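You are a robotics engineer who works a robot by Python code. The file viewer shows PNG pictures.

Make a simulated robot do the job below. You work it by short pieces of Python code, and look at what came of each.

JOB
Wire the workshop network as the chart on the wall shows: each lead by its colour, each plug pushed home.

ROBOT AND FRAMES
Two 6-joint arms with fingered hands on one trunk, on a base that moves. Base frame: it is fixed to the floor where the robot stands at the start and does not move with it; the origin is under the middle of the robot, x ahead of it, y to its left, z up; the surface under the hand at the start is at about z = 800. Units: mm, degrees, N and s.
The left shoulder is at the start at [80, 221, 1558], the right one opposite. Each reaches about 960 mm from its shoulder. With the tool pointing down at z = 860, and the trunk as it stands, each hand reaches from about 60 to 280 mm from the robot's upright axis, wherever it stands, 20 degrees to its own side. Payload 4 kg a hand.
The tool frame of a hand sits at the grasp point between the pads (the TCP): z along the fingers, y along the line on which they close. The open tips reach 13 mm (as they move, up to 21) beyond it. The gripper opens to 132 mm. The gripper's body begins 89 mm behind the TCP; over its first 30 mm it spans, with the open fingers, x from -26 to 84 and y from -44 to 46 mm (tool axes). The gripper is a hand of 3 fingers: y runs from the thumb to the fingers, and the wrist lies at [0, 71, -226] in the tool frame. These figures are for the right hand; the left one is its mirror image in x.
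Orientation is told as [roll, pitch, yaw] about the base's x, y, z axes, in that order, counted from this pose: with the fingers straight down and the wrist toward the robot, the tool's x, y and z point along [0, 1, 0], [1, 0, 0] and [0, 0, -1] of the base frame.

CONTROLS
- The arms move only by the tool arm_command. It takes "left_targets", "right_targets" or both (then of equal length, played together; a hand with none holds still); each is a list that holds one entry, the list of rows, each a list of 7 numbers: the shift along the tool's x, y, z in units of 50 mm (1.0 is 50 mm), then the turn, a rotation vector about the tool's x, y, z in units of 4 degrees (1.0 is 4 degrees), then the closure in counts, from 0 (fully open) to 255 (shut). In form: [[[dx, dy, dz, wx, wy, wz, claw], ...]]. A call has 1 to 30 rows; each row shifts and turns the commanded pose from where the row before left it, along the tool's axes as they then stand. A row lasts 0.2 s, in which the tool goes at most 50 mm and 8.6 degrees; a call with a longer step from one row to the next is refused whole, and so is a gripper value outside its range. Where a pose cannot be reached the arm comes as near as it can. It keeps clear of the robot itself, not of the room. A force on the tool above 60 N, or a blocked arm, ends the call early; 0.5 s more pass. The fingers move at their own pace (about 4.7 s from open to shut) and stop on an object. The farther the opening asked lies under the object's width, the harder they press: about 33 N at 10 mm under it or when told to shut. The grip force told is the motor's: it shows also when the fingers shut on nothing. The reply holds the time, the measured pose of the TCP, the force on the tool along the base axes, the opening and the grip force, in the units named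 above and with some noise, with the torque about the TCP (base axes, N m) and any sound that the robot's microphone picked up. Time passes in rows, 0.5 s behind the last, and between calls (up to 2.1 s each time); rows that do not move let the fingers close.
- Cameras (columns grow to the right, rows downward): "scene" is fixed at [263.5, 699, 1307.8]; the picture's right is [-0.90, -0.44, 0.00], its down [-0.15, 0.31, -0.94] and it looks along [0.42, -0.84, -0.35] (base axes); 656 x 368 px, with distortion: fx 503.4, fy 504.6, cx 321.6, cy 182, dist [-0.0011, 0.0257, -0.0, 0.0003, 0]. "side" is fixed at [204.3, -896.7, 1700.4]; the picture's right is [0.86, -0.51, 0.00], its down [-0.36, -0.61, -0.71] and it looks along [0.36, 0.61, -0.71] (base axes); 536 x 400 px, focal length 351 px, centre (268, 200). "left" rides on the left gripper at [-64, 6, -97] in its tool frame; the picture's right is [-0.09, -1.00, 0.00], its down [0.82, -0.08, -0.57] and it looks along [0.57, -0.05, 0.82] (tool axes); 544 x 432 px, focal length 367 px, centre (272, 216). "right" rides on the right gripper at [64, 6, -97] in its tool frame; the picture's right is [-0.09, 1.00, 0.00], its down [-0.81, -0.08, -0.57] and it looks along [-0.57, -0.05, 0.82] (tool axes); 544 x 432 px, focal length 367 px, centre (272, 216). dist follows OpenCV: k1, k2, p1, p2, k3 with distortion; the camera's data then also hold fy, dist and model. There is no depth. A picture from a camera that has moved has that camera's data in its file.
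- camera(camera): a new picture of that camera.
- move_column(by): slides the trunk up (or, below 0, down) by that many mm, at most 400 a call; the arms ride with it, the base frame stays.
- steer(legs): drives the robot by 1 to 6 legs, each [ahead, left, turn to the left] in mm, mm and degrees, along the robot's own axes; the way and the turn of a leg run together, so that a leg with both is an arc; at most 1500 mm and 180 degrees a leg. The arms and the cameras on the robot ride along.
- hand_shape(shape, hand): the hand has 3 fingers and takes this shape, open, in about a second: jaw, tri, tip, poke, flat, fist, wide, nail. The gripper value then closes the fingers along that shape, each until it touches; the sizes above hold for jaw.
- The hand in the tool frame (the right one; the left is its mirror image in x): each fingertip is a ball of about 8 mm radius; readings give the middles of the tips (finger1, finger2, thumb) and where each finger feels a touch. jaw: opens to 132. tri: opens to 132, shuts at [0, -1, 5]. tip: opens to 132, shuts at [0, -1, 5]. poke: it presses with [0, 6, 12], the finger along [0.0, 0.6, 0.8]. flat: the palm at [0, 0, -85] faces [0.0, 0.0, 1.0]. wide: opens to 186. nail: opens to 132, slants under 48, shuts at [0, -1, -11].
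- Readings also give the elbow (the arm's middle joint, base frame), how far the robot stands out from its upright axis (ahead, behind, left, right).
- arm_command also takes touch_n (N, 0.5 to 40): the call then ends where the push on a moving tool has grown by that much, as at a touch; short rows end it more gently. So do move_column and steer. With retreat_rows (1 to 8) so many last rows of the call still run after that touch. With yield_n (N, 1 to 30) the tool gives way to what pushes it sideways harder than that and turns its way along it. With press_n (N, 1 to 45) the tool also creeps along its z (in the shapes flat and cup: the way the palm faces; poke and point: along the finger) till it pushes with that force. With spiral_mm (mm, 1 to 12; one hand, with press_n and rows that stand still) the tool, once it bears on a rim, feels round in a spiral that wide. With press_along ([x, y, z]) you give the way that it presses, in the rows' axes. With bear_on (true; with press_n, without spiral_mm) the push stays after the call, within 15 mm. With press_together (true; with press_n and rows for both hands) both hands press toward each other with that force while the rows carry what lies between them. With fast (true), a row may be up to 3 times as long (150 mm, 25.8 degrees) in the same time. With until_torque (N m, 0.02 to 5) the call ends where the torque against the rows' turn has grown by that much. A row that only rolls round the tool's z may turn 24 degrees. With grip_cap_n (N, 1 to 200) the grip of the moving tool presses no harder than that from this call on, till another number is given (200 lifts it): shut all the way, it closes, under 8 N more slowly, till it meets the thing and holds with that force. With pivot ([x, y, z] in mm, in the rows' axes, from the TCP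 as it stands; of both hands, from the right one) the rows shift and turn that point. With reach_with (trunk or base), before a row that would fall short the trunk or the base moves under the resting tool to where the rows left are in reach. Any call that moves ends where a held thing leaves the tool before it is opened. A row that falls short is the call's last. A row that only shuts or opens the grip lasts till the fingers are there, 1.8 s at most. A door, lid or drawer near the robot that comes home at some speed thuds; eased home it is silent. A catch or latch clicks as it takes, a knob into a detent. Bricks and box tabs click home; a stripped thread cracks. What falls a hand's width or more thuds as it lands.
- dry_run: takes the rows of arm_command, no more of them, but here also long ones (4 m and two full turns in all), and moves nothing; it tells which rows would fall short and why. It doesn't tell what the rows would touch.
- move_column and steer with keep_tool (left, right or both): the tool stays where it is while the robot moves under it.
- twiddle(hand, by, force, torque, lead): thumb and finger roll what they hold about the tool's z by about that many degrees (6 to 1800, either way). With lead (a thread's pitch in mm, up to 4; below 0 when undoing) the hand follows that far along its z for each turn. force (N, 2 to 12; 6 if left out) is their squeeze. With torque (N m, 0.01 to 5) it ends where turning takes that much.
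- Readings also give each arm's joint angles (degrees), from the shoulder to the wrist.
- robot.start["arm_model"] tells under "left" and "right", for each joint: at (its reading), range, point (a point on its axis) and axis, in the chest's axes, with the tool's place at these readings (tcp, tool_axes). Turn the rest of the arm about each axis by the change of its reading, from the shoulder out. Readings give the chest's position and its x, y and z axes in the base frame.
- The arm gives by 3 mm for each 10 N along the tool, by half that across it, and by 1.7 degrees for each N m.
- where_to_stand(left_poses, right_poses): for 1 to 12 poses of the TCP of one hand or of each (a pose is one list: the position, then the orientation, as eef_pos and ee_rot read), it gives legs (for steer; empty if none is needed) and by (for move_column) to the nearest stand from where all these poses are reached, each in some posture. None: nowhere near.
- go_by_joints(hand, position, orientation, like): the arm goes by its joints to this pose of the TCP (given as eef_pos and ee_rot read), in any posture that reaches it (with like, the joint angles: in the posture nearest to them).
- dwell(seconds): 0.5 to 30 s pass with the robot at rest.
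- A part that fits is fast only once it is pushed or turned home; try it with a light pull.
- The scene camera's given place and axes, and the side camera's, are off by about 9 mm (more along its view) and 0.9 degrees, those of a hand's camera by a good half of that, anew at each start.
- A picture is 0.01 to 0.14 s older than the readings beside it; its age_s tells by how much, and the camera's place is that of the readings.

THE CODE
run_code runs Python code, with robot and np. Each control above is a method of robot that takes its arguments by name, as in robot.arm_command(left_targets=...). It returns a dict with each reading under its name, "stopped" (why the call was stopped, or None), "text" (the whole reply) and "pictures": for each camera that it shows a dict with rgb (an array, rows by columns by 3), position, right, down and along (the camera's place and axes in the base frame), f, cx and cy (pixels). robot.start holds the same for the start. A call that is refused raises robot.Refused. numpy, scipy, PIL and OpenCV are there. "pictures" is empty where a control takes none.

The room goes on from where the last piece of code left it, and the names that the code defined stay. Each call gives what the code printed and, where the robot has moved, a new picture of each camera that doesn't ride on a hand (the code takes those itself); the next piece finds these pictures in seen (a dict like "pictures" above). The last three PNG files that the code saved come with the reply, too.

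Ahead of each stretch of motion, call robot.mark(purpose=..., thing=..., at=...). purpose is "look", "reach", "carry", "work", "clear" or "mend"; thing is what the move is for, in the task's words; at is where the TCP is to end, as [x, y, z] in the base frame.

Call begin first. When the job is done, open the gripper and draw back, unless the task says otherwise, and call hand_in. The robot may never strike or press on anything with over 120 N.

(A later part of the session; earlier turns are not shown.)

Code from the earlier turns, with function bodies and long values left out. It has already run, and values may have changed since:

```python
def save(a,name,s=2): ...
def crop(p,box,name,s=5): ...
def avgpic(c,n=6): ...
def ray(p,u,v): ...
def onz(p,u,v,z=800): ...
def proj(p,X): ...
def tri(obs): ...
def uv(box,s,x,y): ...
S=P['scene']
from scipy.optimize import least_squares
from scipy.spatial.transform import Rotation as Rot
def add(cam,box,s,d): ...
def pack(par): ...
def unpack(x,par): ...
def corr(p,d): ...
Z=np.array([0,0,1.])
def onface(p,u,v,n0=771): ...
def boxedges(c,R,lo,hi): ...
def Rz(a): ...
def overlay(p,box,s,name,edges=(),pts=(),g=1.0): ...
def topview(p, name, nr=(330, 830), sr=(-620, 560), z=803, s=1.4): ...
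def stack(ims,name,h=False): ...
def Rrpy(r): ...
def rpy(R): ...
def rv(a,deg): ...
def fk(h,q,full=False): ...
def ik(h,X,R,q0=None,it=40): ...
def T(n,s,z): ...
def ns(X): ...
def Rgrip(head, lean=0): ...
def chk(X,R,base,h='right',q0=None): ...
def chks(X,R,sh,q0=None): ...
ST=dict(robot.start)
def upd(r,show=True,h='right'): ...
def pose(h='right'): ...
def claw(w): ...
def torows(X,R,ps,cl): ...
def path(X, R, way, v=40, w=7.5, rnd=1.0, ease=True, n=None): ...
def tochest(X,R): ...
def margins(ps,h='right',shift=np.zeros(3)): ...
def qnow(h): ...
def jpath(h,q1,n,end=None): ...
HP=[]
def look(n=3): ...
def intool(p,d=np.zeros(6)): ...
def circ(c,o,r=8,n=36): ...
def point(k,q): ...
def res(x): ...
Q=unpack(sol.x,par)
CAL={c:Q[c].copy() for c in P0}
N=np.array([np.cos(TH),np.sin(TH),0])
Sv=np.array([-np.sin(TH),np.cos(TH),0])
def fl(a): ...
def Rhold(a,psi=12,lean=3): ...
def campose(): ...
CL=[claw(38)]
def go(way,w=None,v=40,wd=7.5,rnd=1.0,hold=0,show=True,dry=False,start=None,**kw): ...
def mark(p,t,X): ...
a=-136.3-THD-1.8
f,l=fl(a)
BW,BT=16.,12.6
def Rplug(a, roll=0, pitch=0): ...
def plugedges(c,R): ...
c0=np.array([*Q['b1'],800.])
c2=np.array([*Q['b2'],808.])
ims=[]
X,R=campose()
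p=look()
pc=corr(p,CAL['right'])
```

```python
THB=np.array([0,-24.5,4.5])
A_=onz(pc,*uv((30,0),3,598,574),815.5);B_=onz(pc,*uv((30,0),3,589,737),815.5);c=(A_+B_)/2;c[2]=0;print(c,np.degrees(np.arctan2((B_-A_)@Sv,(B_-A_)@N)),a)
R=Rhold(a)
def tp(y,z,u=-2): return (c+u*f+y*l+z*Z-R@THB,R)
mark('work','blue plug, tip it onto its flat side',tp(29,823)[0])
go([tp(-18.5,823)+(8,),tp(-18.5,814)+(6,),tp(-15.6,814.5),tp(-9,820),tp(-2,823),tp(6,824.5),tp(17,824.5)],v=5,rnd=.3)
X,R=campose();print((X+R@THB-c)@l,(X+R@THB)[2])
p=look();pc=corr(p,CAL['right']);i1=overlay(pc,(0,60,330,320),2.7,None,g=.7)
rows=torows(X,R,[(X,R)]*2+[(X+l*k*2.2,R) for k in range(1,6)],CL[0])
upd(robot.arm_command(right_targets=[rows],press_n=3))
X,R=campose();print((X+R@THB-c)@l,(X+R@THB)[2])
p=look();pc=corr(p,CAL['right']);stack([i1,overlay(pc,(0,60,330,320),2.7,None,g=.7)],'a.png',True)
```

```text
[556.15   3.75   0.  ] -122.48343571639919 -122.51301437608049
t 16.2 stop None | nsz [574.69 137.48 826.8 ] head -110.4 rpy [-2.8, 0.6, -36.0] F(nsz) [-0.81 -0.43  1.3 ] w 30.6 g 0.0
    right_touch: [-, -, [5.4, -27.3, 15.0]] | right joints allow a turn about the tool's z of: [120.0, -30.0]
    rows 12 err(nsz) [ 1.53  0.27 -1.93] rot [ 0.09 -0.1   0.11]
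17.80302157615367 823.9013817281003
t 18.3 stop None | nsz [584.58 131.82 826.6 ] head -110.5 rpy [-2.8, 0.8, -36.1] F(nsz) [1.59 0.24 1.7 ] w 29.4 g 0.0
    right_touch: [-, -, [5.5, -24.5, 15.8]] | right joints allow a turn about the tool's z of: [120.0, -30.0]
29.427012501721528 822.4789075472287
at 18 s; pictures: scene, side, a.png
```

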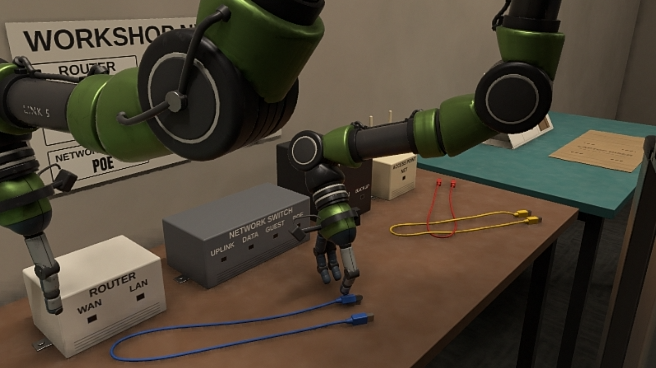

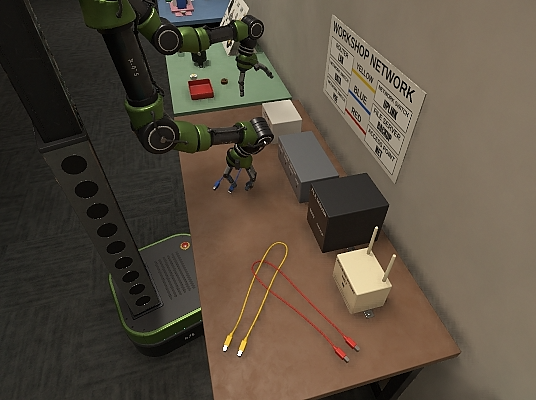

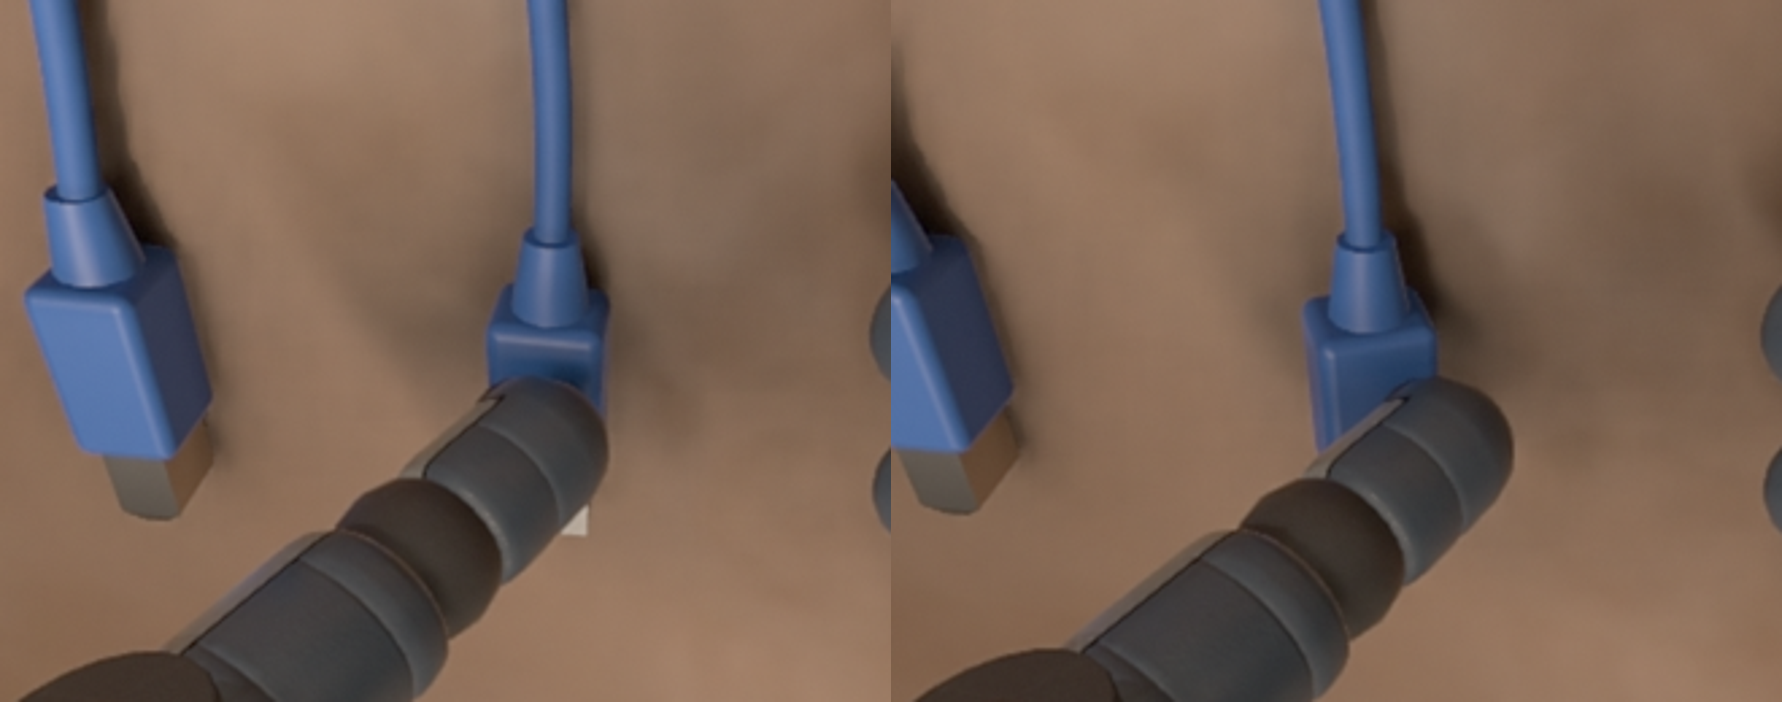

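```python
BW,BT=15.2,12.4
ims=[]
for pp,(x,y),(x2,y2) in ((HP[-2],(547,338),(552,236)),(HP[-1],(1380-891,336),(1365-891,242))):
    pc=corr(pp,CAL['right']);A_=onz(pc,*uv((0,60),2.7,x,y),813);B_=onz(pc,*uv((0,60),2.7,x2,y2),807)
    print('rear top mid',(A_-c)@f,(A_-c)@l,'boot end',(B_-c)@f,(B_-c)@l)
    ims.append(overlay(pc,(130,125,250,275),7,None,plugedges(A_+12.5*f-6.2*Z,Rplug(a)),g=.6))
stack(ims,'a.png',True)
Sx=avgpic('scene',6)
stack([overlay(S,(90,280,390,368),6,None),overlay(Sx,(90,280,390,368),6,None)],'b.png')
print(ST['right_fingertips'])
```

```text
rear top mid -12.020536980741067 16.28724696368192 boot end -23.22561198478398 15.959508329297583
rear top mid -12.402884883239569 20.89677488910965 boot end -22.002357264631307 18.158017040163866
[[12.6, 24.8, 6.6], [-12.3, 24.2, 5.7], [0.1, -22.8, 4.2]]
at 18 s; pictures: a.png, b.png
```

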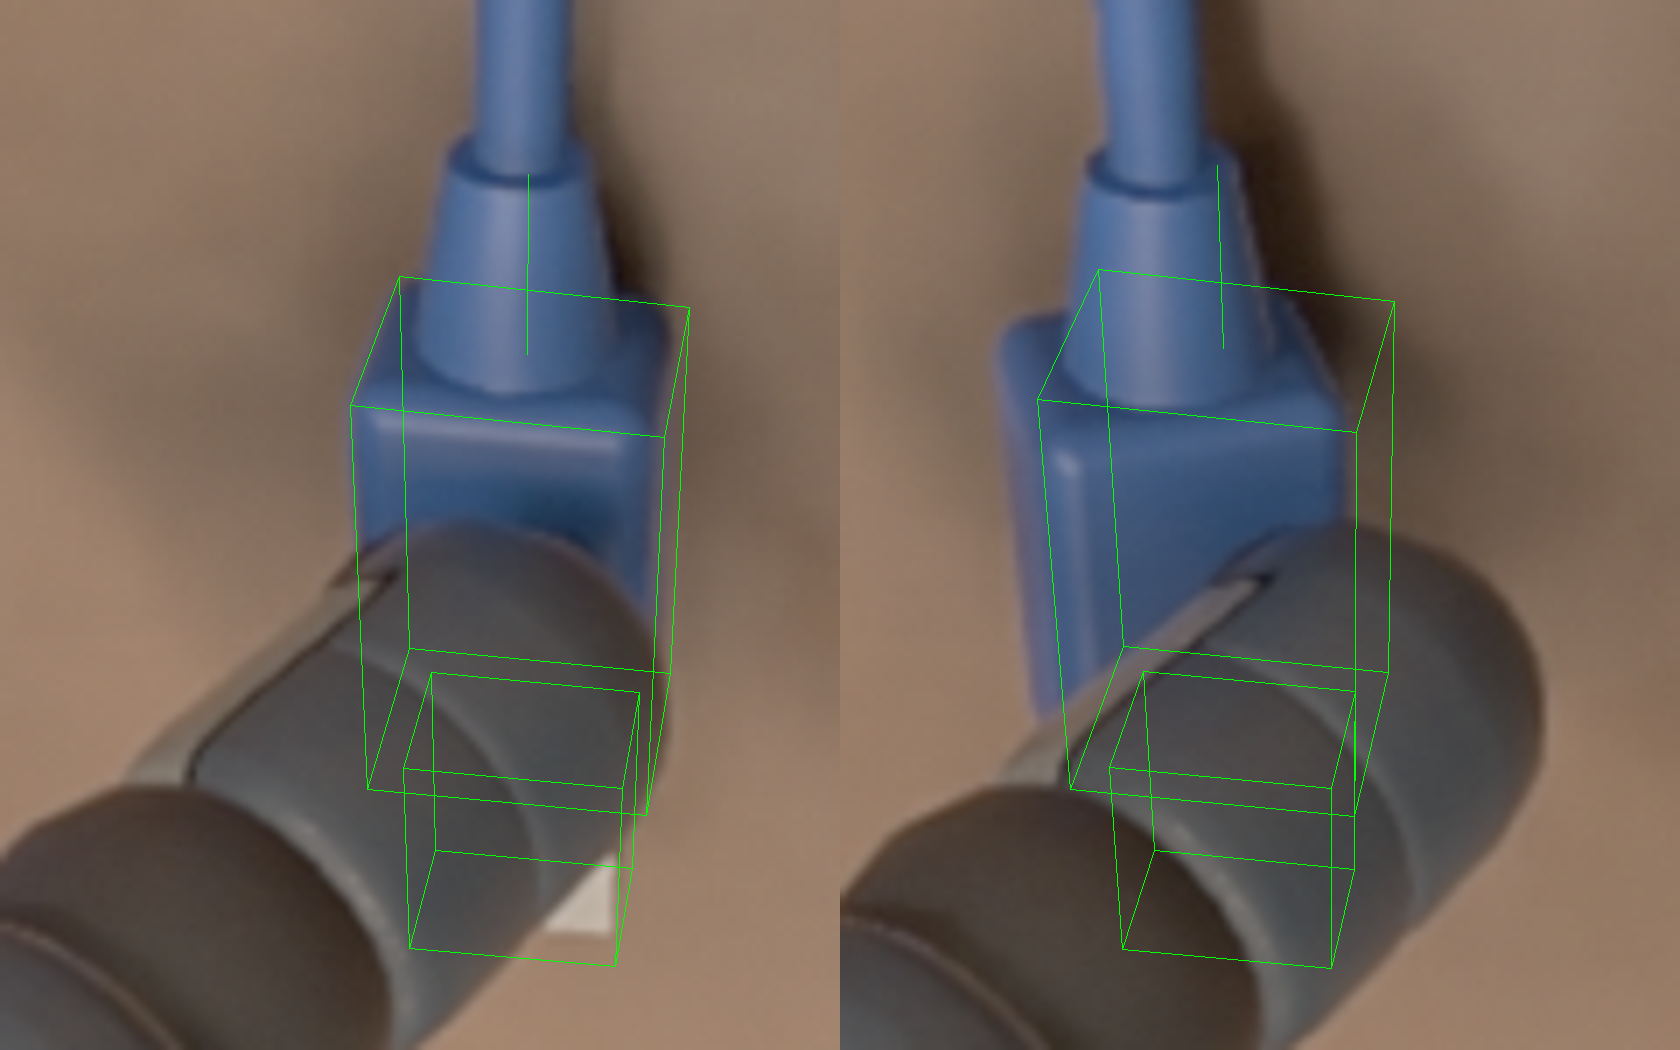

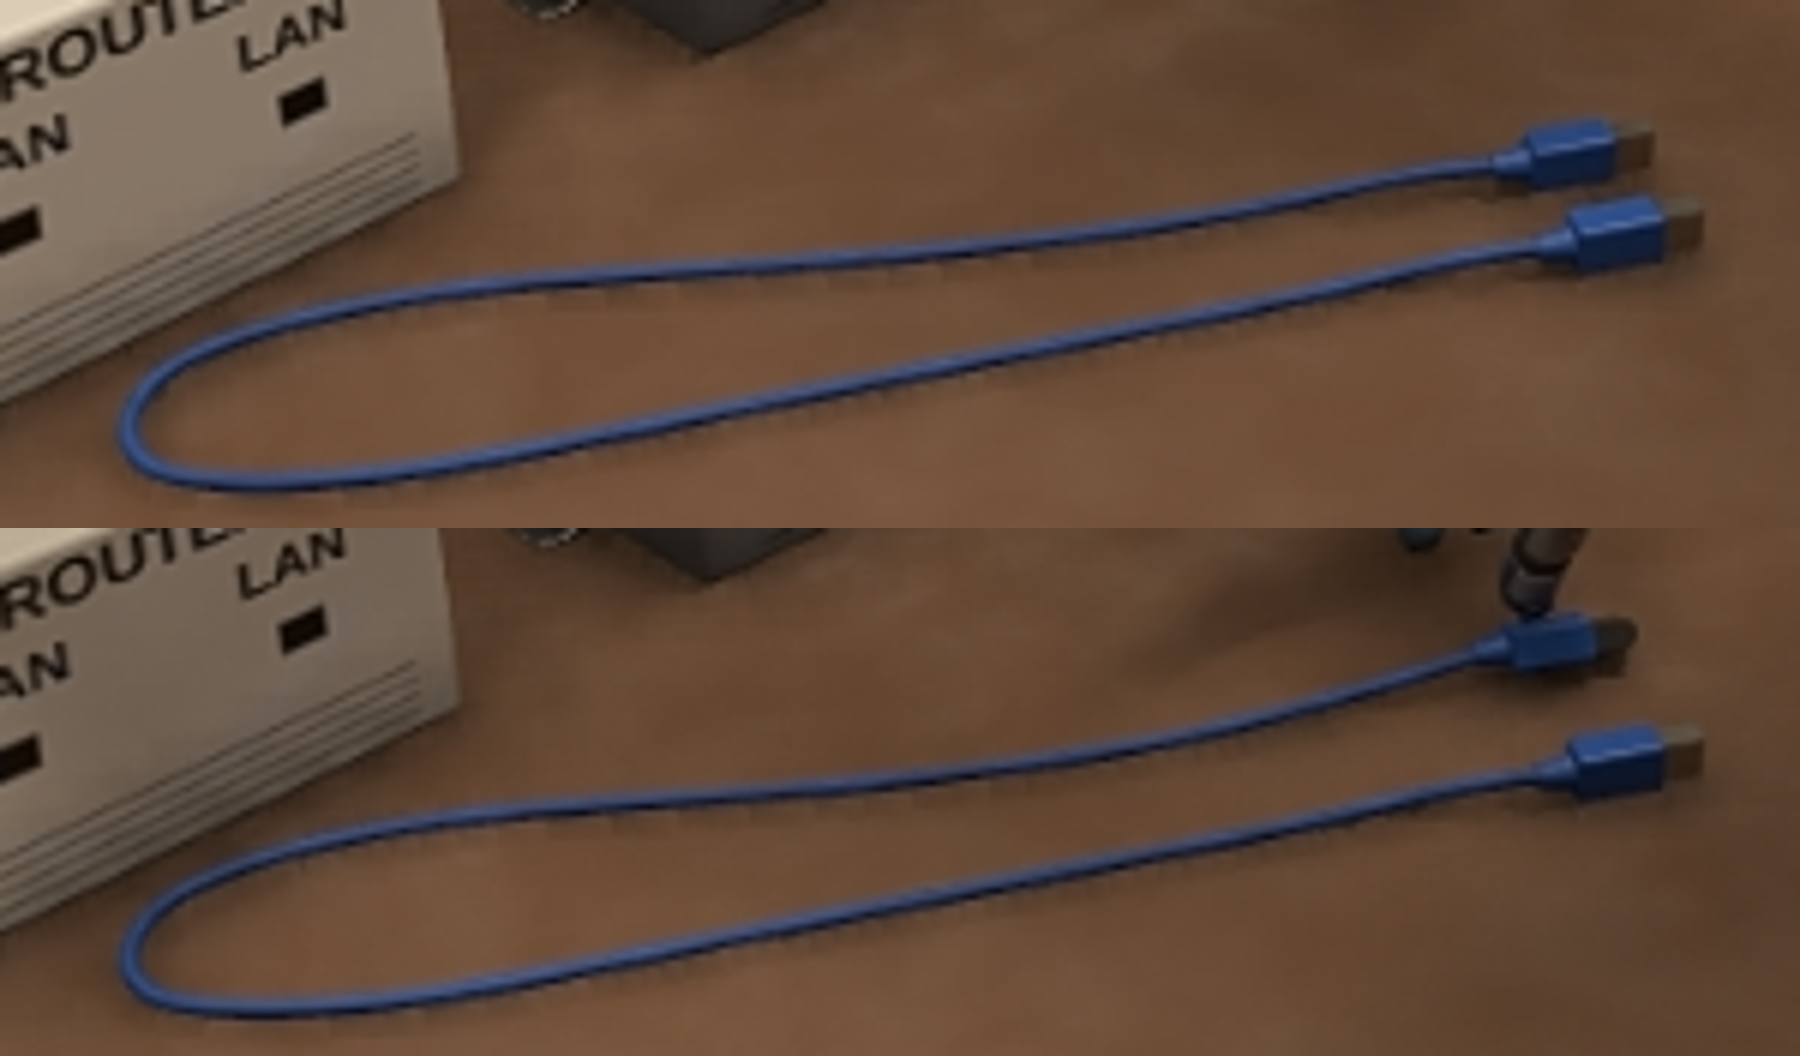

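```python
ims=[]
def snap():
    X,R=campose();print('thumb',(X+R@THB-c)@l,(X+R@THB)[2]);ims.append(overlay(look(),(0,90,300,300),2.6,None,g=.7))
X,R=campose()
upd(robot.arm_command(right_targets=[torows(X,R,[(X+l*k*2.2,R) for k in range(1,3)],CL[0])],press_n=2.5));snap()
X,R=campose()
go([(X-5*l+1.5*Z,R),(X-11*l+2.5*Z,R),(X-17*l+2*Z,R)],v=4,rnd=.3);snap()
X,R=campose()
go([(X-3*l+5*Z,R)],v=3,rnd=.3);snap()
stack(ims,'a.png',True)
```

```text
t 19.4 stop None | nsz [587.59 128.82 825.1 ] head -110.5 rpy [-2.9, 0.5, -36.1] F(nsz) [-0.02 -0.32  0.  ] w 31.3 g 0.1
    right joints allow a turn about the tool's z of: [130.0, -40.0]
thumb 34.77572807507276 822.224615431917
t 20.9 stop None | nsz [575.65 138.16 827.2 ] head -110.5 rpy [-2.9, 0.5, -36.1] F(nsz) [-0.54  1.2   0.1 ] w 31.3 g 0.1
    right joints allow a turn about the tool's z of: [120.0, -30.0]
    rows 5 err(nsz) [ 1.59  1.03 -1.24] rot [-0.1  -0.12  0.17]
thumb 17.691861451613246 822.3015866315286
t 21.9 stop None | nsz [571.38 139.67 833.2 ] head -110.5 rpy [-2.9, 0.5, -36.1] F(nsz) [-0.07 -0.12  0.1 ] w 31.3 g 0.1
    right joints allow a turn about the tool's z of: [120.0, -20.0]
    rows 3 err(nsz) [0.37 1.53 1.64] rot [ 0.05 -0.1  -0.01]
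thumb 13.640369525194865 829.6179939687761
at 22 s; pictures: scene, side
```

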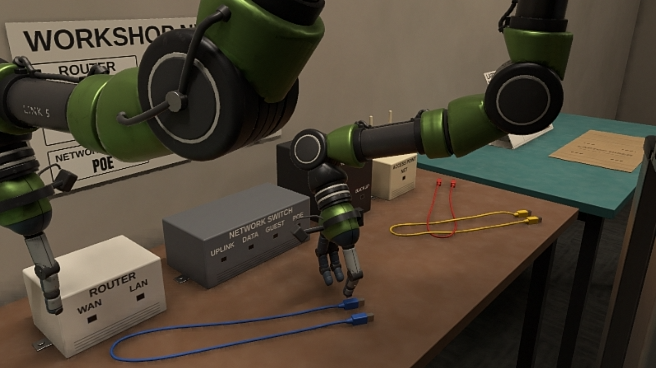

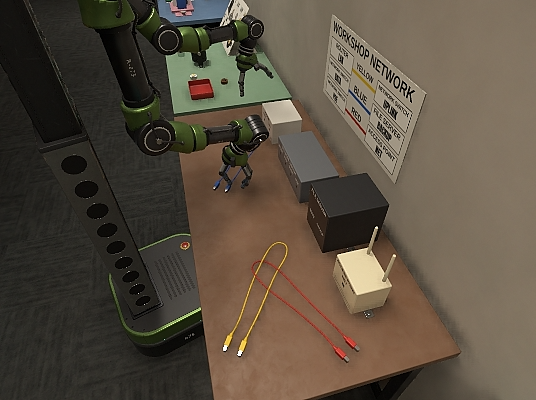

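View /workdir/runs/start0/a.png

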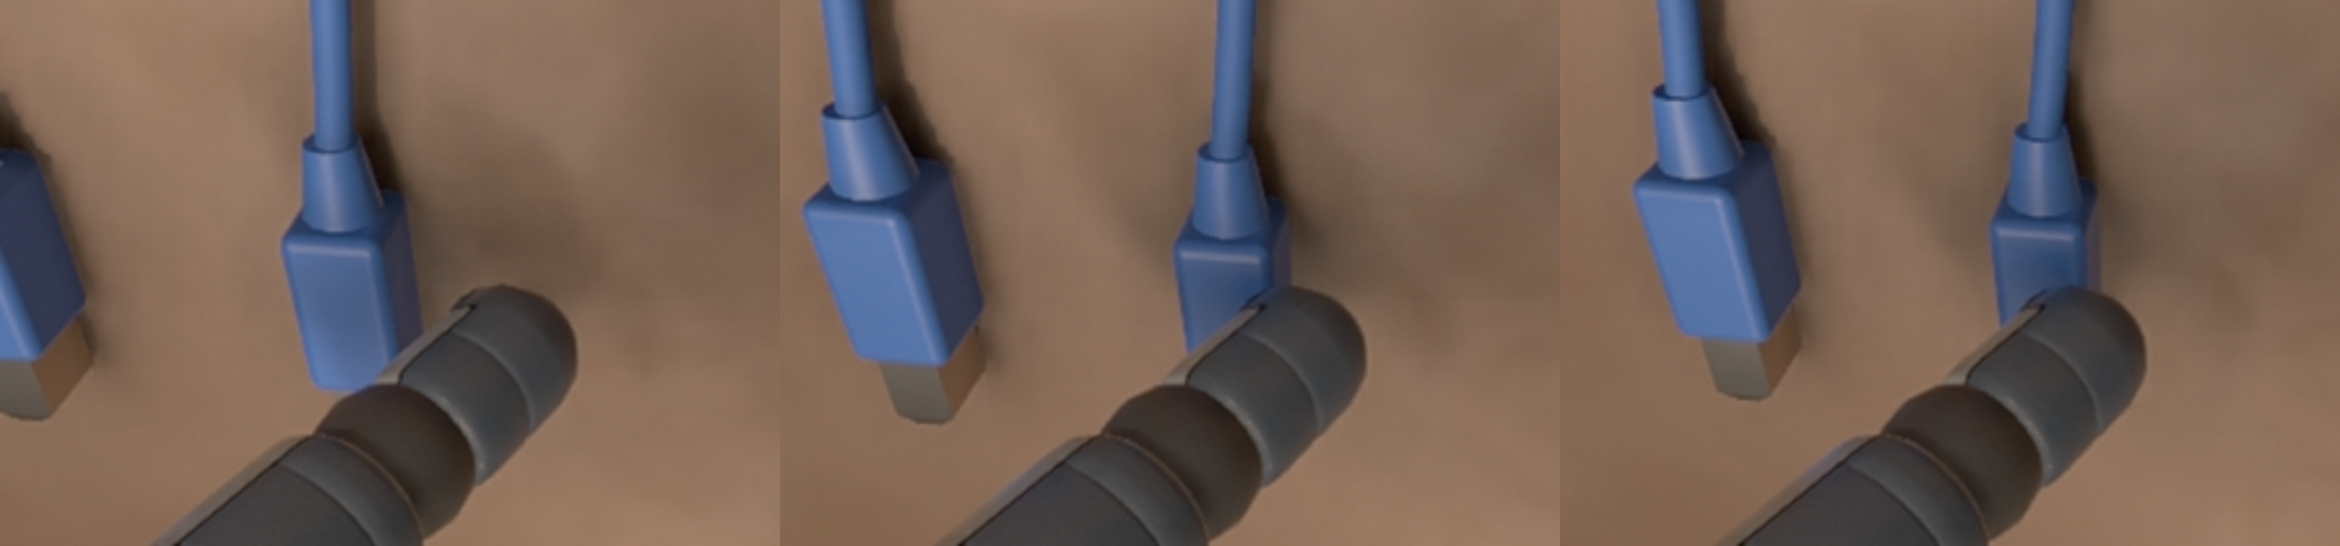

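```python
NP=[0]
def out(ims,h=True):
    NP[0]+=1
    stack(ims if isinstance(ims,list) else [ims],'p%d.png'%NP[0],h)
pc=corr(HP[-1],CAL['right']);A_=onz(pc,*uv((0,90),2.6,2038-1560,228),815.7);B_=onz(pc,*uv((0,90),2.6,2043-1560,133),808)
print((A_-c)@f,(A_-c)@l,(B_-c)@f,(B_-c)@l)
pc=corr(HP[-3],CAL['right']);A2=onz(pc,*uv((0,90),2.6,329,240),815.7);B2=onz(pc,*uv((0,90),2.6,350,391),815.7)
a=np.degrees(np.arctan2((B2-A2)@Sv,(B2-A2)@N));print((A2-c)@f,(A2-c)@l,(B2-c)@f,(B2-c)@l,a)
f,l=fl(a);c=((A_+A2)/2+12.2*f)*[1,1,0]
FF=np.array([-12.2,15.0,5.3]);TB=np.array([0.2,-15.8,4.3]);RF=np.array([12.2,15.2,5.6])
def Rtilt(a,rho,psi=12,lean=2): return rv(fl(a)[0],rho)@Rhold(a,psi,lean)
R=Rtilt(a,10);print(R@FF,R@TB)
X=c+2.5*f+4*l+827.5*Z-R@FF
mark('mend','blue plug, tilt it into the pinch',X)
go([(X+3*Z,R),(X,R,3)],w=14,v=8,wd=3,rnd=.5)
X,R=campose()
def tipsrel():
    X,R=campose();print('tips u,l,z',[np.round([(X+R@t-c)@f,(X+R@t-c)@l,(X+R@t)[2]],1).tolist() for t in np.array(ST['right_fingertips'])],ST['right_fingertips'])
tipsrel()
p=look();pc=corr(p,CAL['right']);out(overlay(pc,(150,100,400,320),4,None,plugedges(c+808.1*Z,Rplug(a,90)),g=.7))
```

```text
-10.652521733051758 5.172539358958196 -20.664243131334636 4.620053719262347
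-12.773063058572443 9.279466425567469 12.758562017960523 9.025370548198682 -123.08321469394369
[  5.01 -19.32  -1.93] [-12.03   8.78  -6.82]
t 23.8 stop None | nsz [533.45 162.52 828.9 ] head -111.0 rpy [-4.1, -9.3, -35.9] F(nsz) [-0.17 -0.15  0.4 ] w 14.1 g 0.1
    right joints allow a turn about the tool's z of: [100.0, -240.0]
    rows 8 err(nsz) [ 1.06  0.71 -0.53] rot [-0.    0.08  0.61]
tips u,l,z [[-21.8, -2.2, 824.9], [1.3, 3.6, 827.8], [-3.1, -27.7, 823.1]] [[12.6, 13.1, 5.6], [-11.4, 14.2, 4.6], [-0.3, -15.8, 3.8]]
at 24 s; pictures: scene, side, p1.png
```

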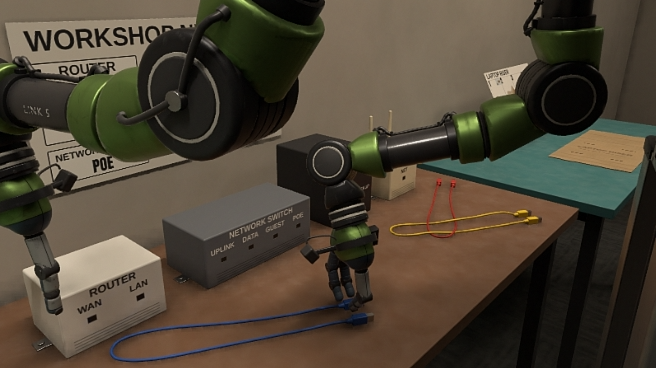

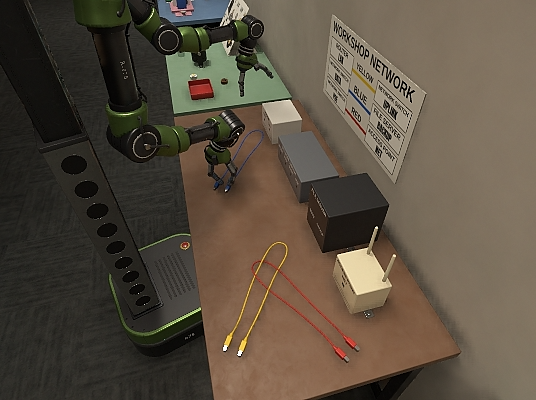

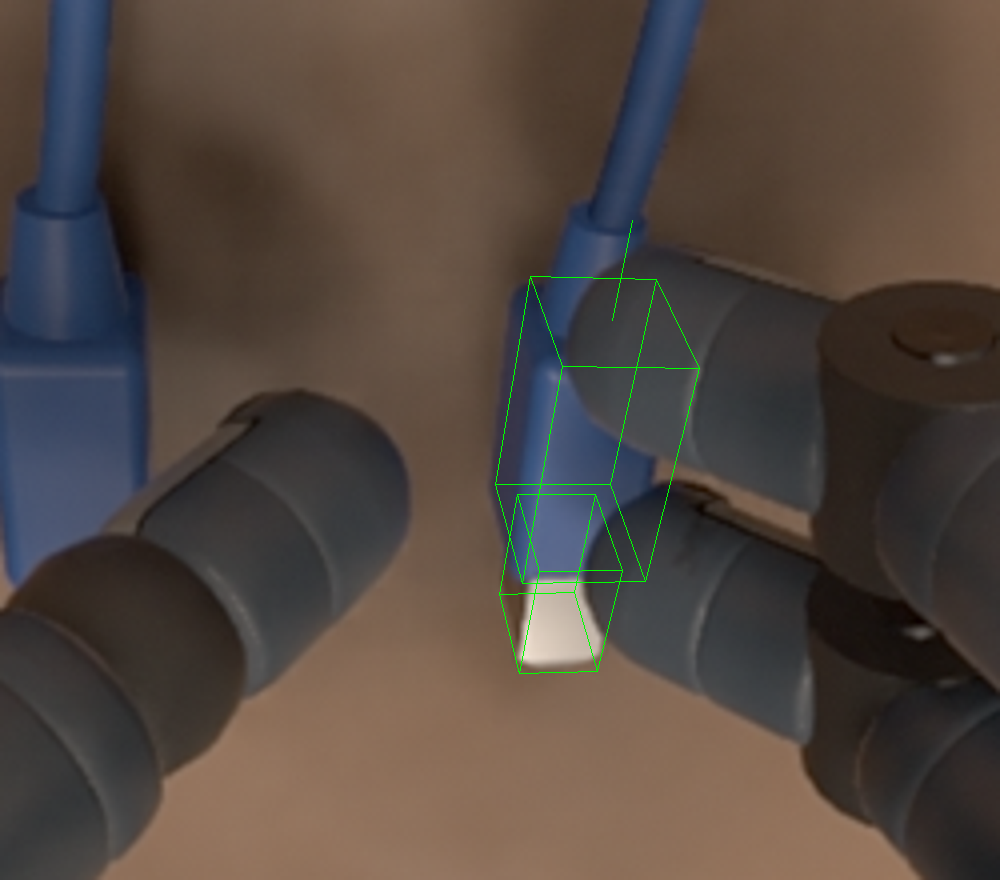

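```python
c=c-1.3*l; a=a+2.3; f,l=fl(a)
FF=np.array([-12.,14.3,5.0])
X,R=campose();ff=X+R@FF;print((ff-c)@f,(ff-c)@l,ff[2])
def fp(y,z,rho,u=2.5,lean=1): 
    R=Rtilt(a,rho,10,lean);return (c+u*f+y*l+z*Z-R@FF,R)
ps=[fp(4,825,10),fp(4,823.5,11),fp(4,823.3,12),fp(7,823.3,15),fp(10,823.2,18),fp(13,822.8,20),fp(16,822.2,21),fp(18,821.8,21)]
upd(robot.arm_command(right_targets=[torows(X,R,ps,CL[0])],press_n=3,press_along=[float(x) for x in ps[3][1].T@(-Z)]))
tipsrel()
p=look();pc=corr(p,CAL['right'])
ph=45;cc=c+800.5*Z+BT/2*l+rv(f,-ph)@(-BT/2*l+BW/2*Z)
out([overlay(pc,(180,110,380,300),4.5,None,plugedges(cc,Rplug(a,90-ph)),g=.6),overlay(avgpic('scene',4),(315,265,385,335),12,None,g=.7)])
```

```text
2.111611403060982 5.116321110894006 827.4651345169049
t 25.9 stop None | nsz [544.94 154.82 822.  ] head -111.8 rpy [-4.7, -20.5, -35.7] F(nsz) [0.75 1.04 0.1 ] w 14.1 g 0.1
    right joints allow a turn about the tool's z of: [80.0, -250.0]
tips u,l,z [[-21.9, 13.9, 819.5], [1.9, 19.8, 823.0], [-4.2, -11.3, 812.1]] [[12.6, 13.1, 5.6], [-12.0, 15.6, 4.8], [-0.3, -15.8, 3.8]]
at 26 s; pictures: scene, side, p2.png
```

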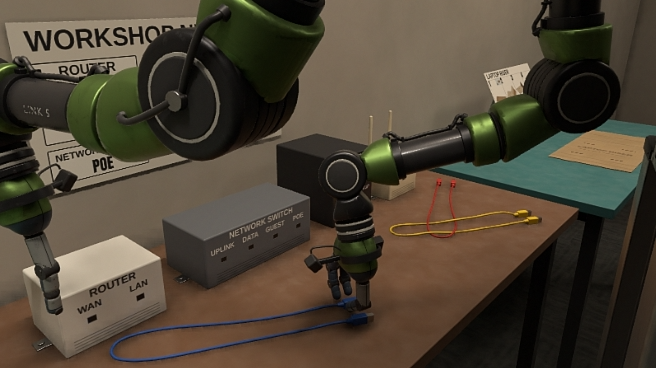

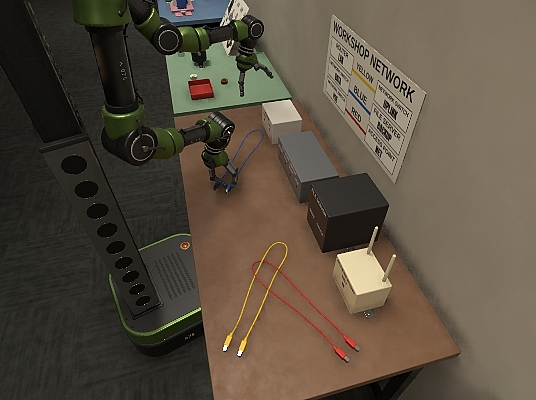

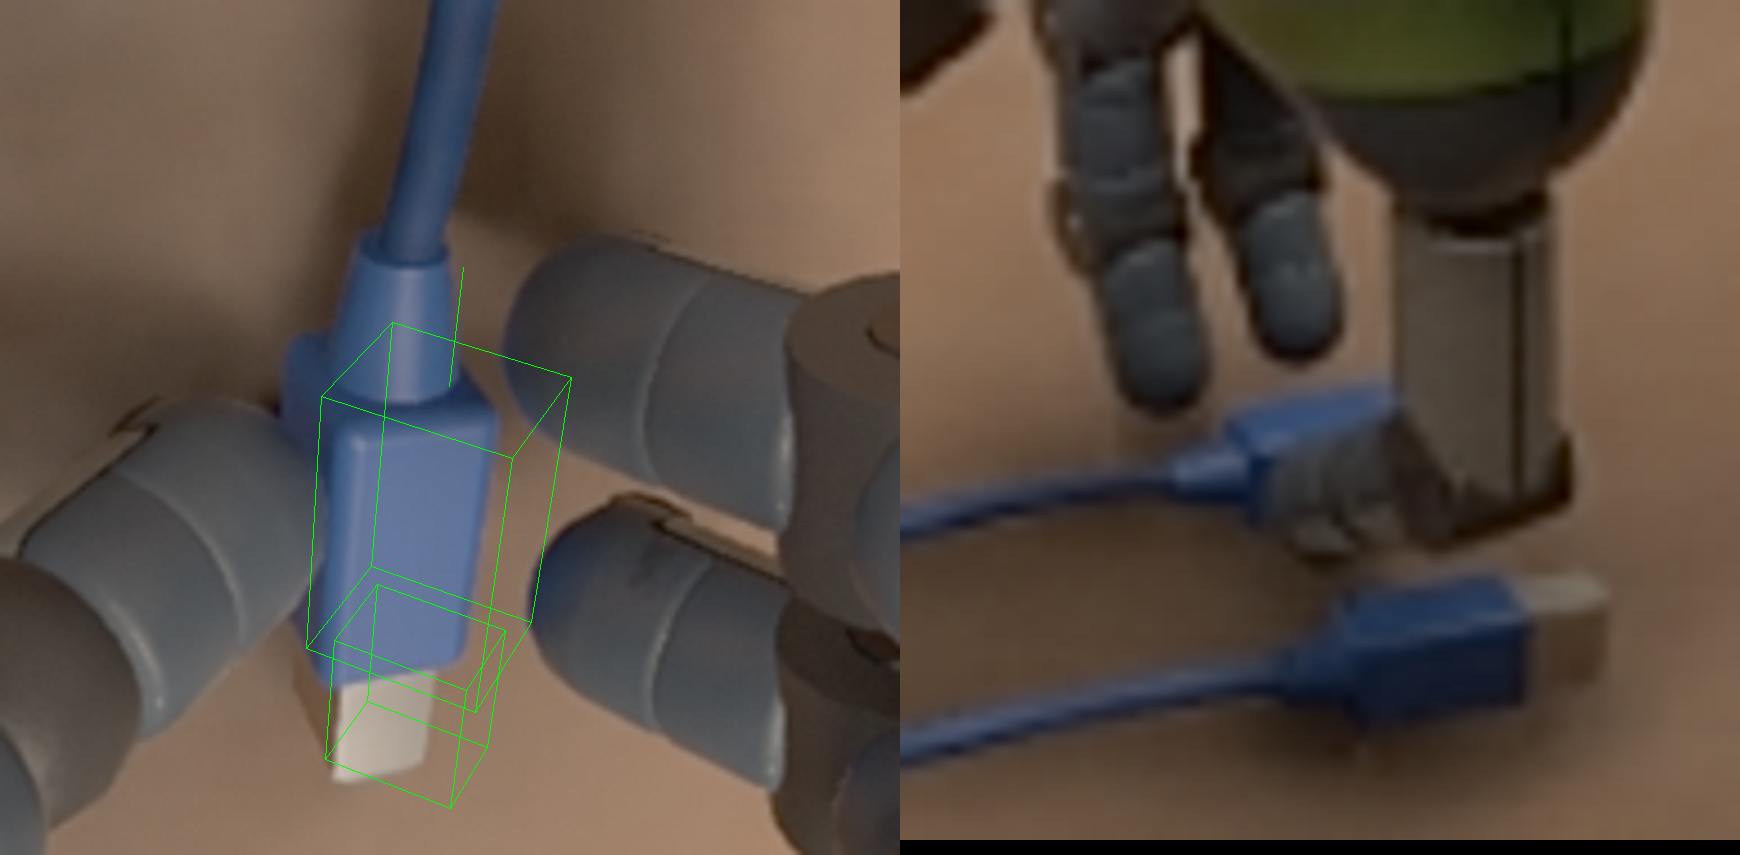

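```python
A_=onz(pc,*uv((180,110),4.5,418,422),815.5);B_=onz(pc,*uv((180,110),4.5,394,678),815.5)
a2=np.degrees(np.arctan2((B_-A_)@Sv,(B_-A_)@N));print((A_-c)@f,(A_-c)@l,(B_-c)@f,(B_-c)@l,a,a2)
c=(A_+B_)/2*[1,1,0];a=(a+a2)/2;f,l=fl(a)
FF=np.array([-12.,15.2,4.9])
X,R=campose()
ps=[fp(13,826,20),fp(9,827.5,18),fp(6,827,17),fp(5.7,824,17),fp(5.7,821.5,17)]
upd(robot.arm_command(right_targets=[torows(X,R,ps,CL[0])]));tipsrel()
pc=corr(look(),CAL['right']);i1=overlay(pc,(180,110,380,300),4.5,None,plugedges(c+808.1*Z,Rplug(a,90)),g=.6)
ps2=[fp(9,821.2,18),fp(12,820.6,19),fp(14.5,819.9,20),fp(16.5,819.3,20)]
upd(robot.arm_command(right_targets=[torows(*ps[-1],ps2,CL[0])]));tipsrel()
pc=corr(look(),CAL['right'])
ph=40;cc=c+800.5*Z+BT/2*l+rv(f,-ph)@(-BT/2*l+BW/2*Z)
out([i1,overlay(pc,(180,110,380,300),4.5,None,plugedges(cc,Rplug(a,90-ph)),g=.6)])
```

```text
-13.503356137004431 2.5792015667463066 11.50923046833764 2.785347838100935 -120.78321469394369 -120.31101067610534
t 27.6 stop None | nsz [535.24 160.94 822.6 ] head -111.7 rpy [-3.9, -17.3, -36.1] F(nsz) [-0.81 -1.57  8.5 ] w 14.8 g 0.1
    right_touch: [-, [-7.5, 14.8, 14.1], -] | right joints allow a turn about the tool's z of: [90.0, -250.0]
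tips u,l,z [[-21.6, -1.4, 821.2], [1.9, 4.5, 824.3], [-4.1, -27.1, 815.3]] [[12.6, 13.1, 5.6], [-11.7, 15.6, 4.8], [-0.3, -15.8, 3.8]]
t 28.8 stop None | nsz [543.84 156.9  821.1 ] head -111.4 rpy [-4.1, -20.1, -35.6] F(nsz) [-0.03 -0.63  3.8 ] w 13.3 g 0.1
    right_touch: [[11.1, 11.3, 11.4], [-9.5, 10.1, 9.0], [5.2, -17.2, 14.6]] | right joints allow a turn about the tool's z of: [90.0, -250.0]
tips u,l,z [[-21.1, 12.2, 820.1], [2.8, 16.8, 820.3], [-3.5, -14.3, 811.1]] [[12.2, 14.8, 4.4], [-12.1, 15.0, 6.1], [-0.3, -15.8, 3.8]]
at 29 s; pictures: scene, side, p3.png
```

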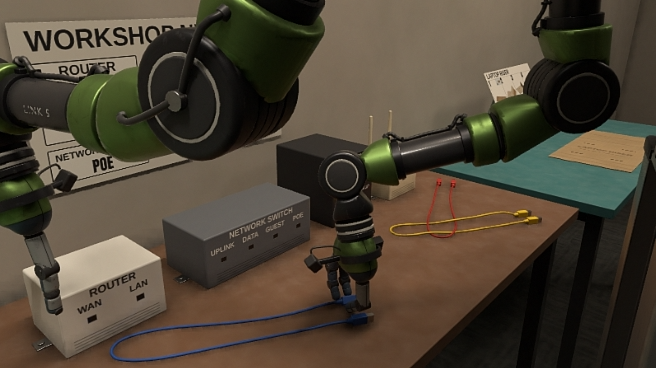

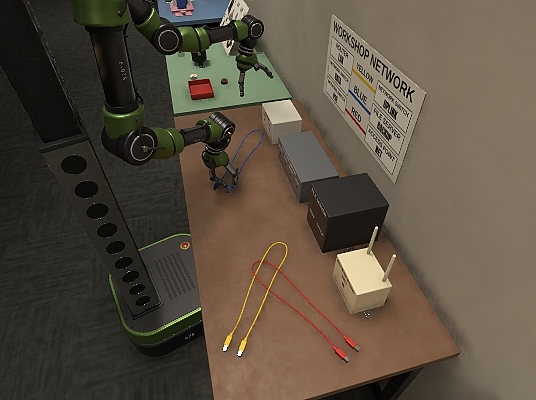

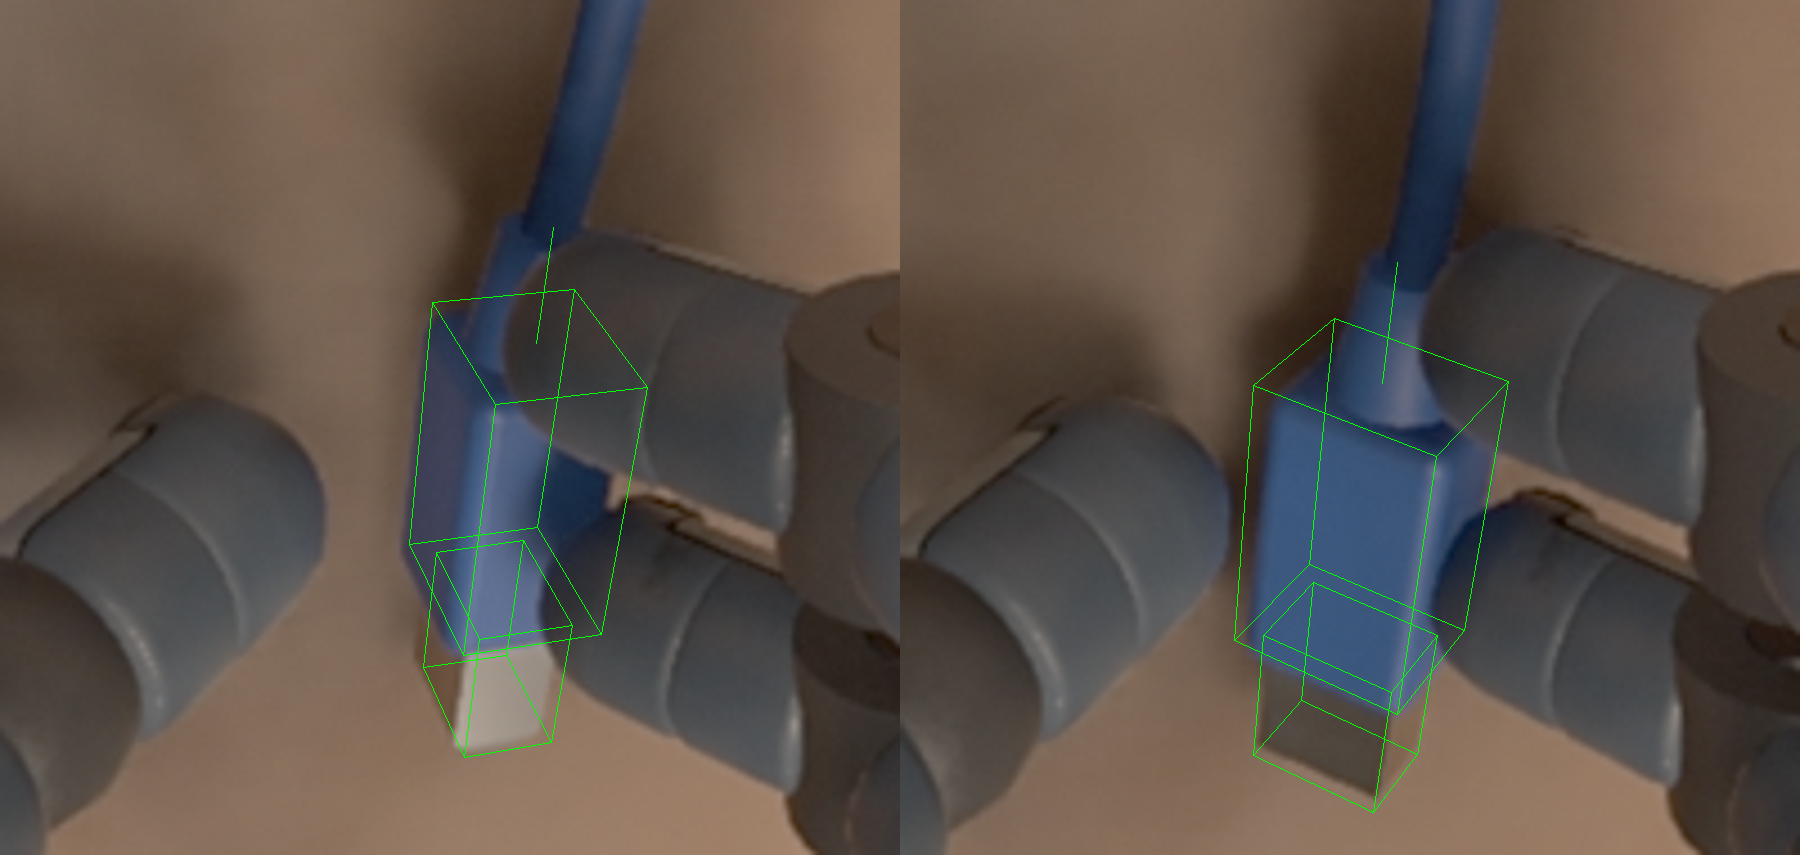

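```python
mark('work','blue plug, roll it flat in the pinch',fp(28,809,0)[0])
ps3=[fp(19,818.5,18),fp(21,817.8,17),fp(22.5,817.3,16)]
CL[0]=claw(10)
upd(robot.arm_command(right_targets=[torows(*ps2[-1],ps3,[claw(14),claw(10),claw(10)])],grip_cap_n=6));tipsrel()
pc=corr(look(),CAL['right'])
ph=56;cc=c+800.5*Z+BT/2*l+rv(f,-ph)@(-BT/2*l+BW/2*Z)
out([overlay(pc,(180,110,380,300),4.5,None,plugedges(cc,Rplug(a,90-ph)),g=.6),overlay(avgpic('scene',4),(315,265,385,335),12,None,g=.7)])
```

```text
t 30.1 stop None | nsz [548.83 153.52 819.  ] head -111.3 rpy [-3.5, -15.9, -35.9] F(nsz) [-1.16  1.55  3.8 ] w 13.2 g 5.5
    right_touch: [[12.1, 8.4, 8.0], [-9.8, 6.5, 6.8], [-1.4, -7.9, 8.1]] | right joints allow a turn about the tool's z of: [90.0, -240.0]
tips u,l,z [[-20.0, 15.4, 818.8], [3.2, 18.7, 818.6], [-3.9, -6.2, 813.8]] [[11.9, 13.2, 3.7], [-11.5, 12.3, 5.2], [-0.2, -11.4, 2.8]]
at 30 s; pictures: scene, side, p4.png
```

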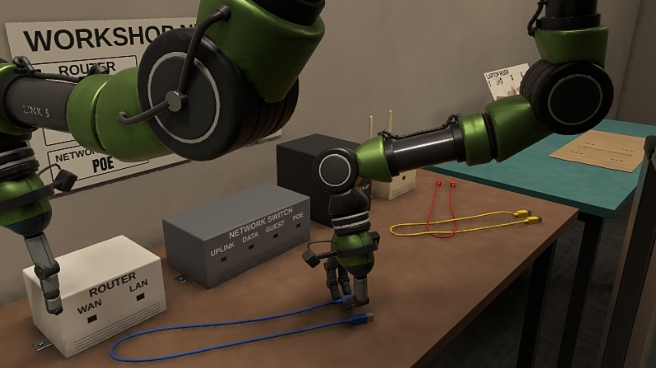

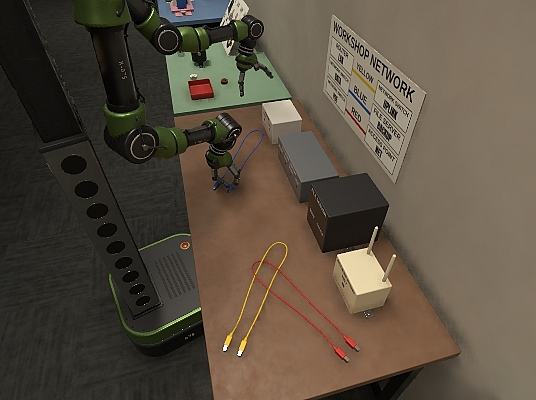

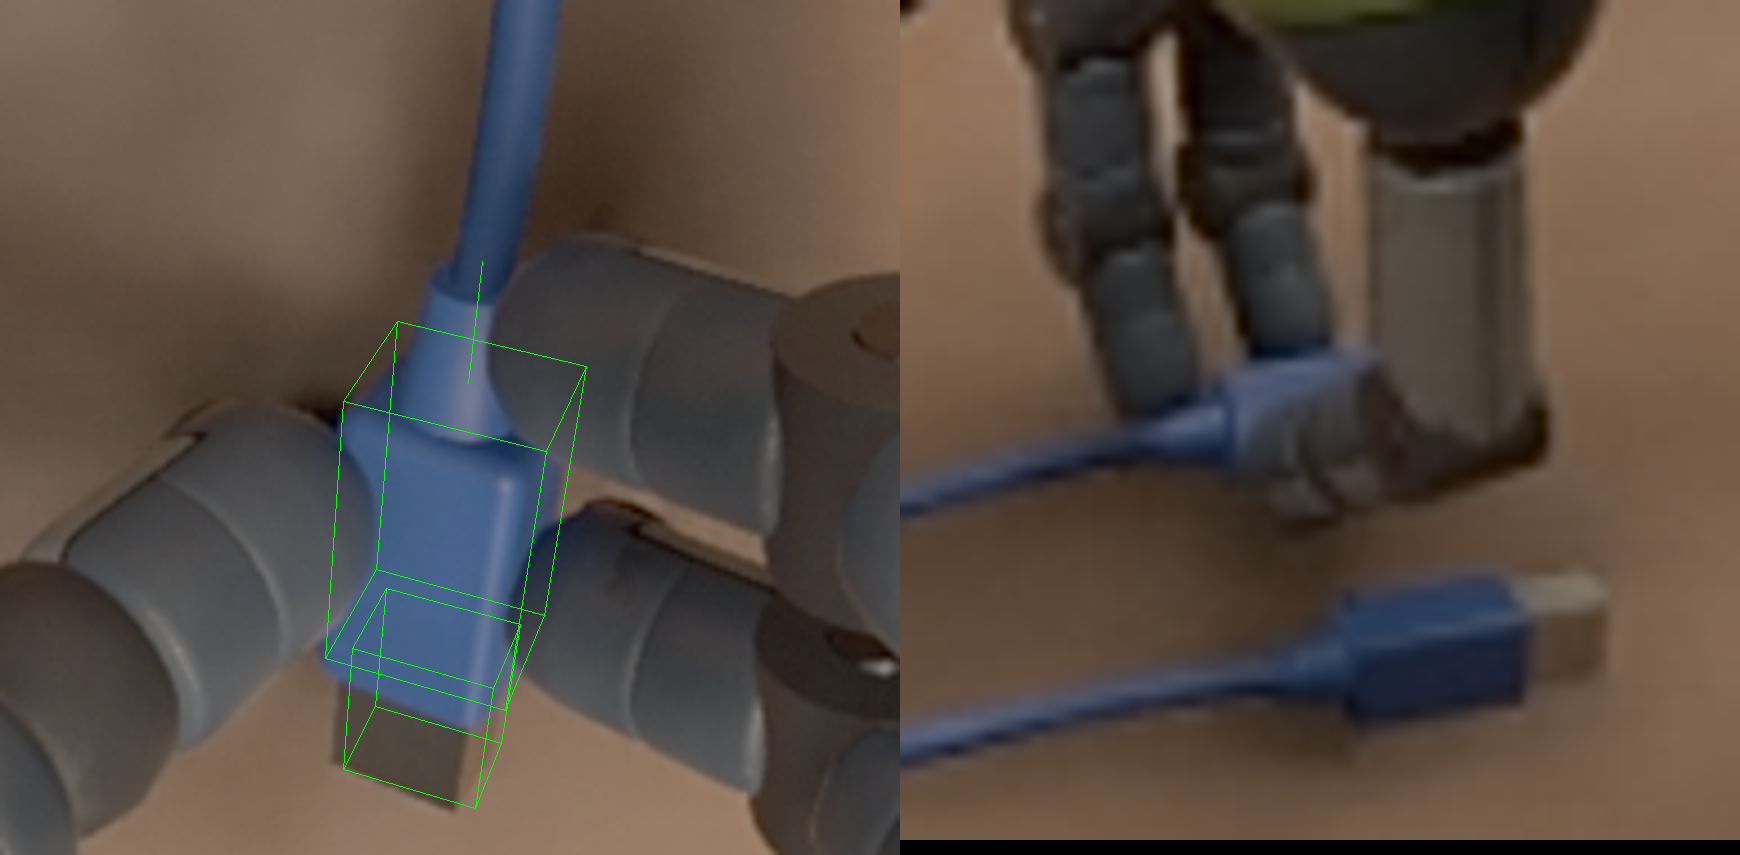

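```python
print(ST['right_touch'])
X,R=campose();print(X-pose()[0])
for t in ST['right_touch']:
    W=X+R@np.array(t,float);print((W-c)@f,(W-c)@l,W[2])
def fitplug(pc,pts,c0,R0_,prior=3.0):
    def rs(x):
        Rr=R0_@Rot.from_rotvec(np.radians(x[3:])).as_matrix()
        return np.r_[np.concatenate([proj(pc,c0+x[:3]+Rr@np.array(m))-np.array(u) for m,u in pts])/.7,x[:3]/prior,x[3:]/15]
    s=least_squares(rs,np.zeros(6));x=s.x
    return c0+x[:3],R0_@Rot.from_rotvec(np.radians(x[3:])).as_matrix(),np.sqrt(np.mean(s.fun[:-6]**2))*.7
U=lambda x,y:uv((180,110),4.5,x,y)
pts=[((-12,7.1,5.7),U(512,470)),((-12,-7.1,5.7),U(338,424)),((12,7.1,5.7),U(470,727)),((12,-7.1,5.7),U(322,662)),((25,5.8,4.1),U(458,810)),((25,-5.8,4.1),U(333,762)),((-22.7,0,0),U(468,282))]
cc,Rp,e=fitplug(pc,pts,cc,Rplug(a,34));print((cc-c)@f,(cc-c)@l,cc[2],Rot.from_matrix(Rplug(a).T@Rp).as_euler('xyz',degrees=True),e)
for t in list(ST['right_touch'])+list(ST['right_fingertips']): print(Rp.T@(X+R@np.array(t,float)-cc))
t=intool(HP[-1],CAL['right'])
out([overlay(pc,(180,110,380,300),4.5,None,plugedges(cc,Rp),g=.6),overlay(t,(180,110,380,300),4.5,None,sum([circ(c_,t['position']) for c_ in HP[-1]['tips']],[]),[np.array(x,float) for x in ST['right_touch']],g=.6)])
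```

```text
[[12.1, 8.4, 8.0], [-9.8, 6.5, 6.8], [-1.4, -7.9, 8.1]]
[-0.68 -1.03  0.54]
-19.30603332792888 11.9871369153763 813.382879907619
2.576581920457985 13.35173430358615 815.3700950090001
-3.2246600077214036 -1.2723028925953042 809.7050152941652
2.2708845120211048 8.377326302131912 809.2061867055327 [40.65 -0.32 -0.13] 0.9221318106138303
[-21.56   5.5    0.94]
[0.33 7.79 1.43]
[-5.47 -6.99  6.7 ]
[-22.23  11.62   2.87]
[ 1.   13.92  0.4 ]
[-6.1  -8.11 13.03]
at 30 s; pictures: p5.png
```

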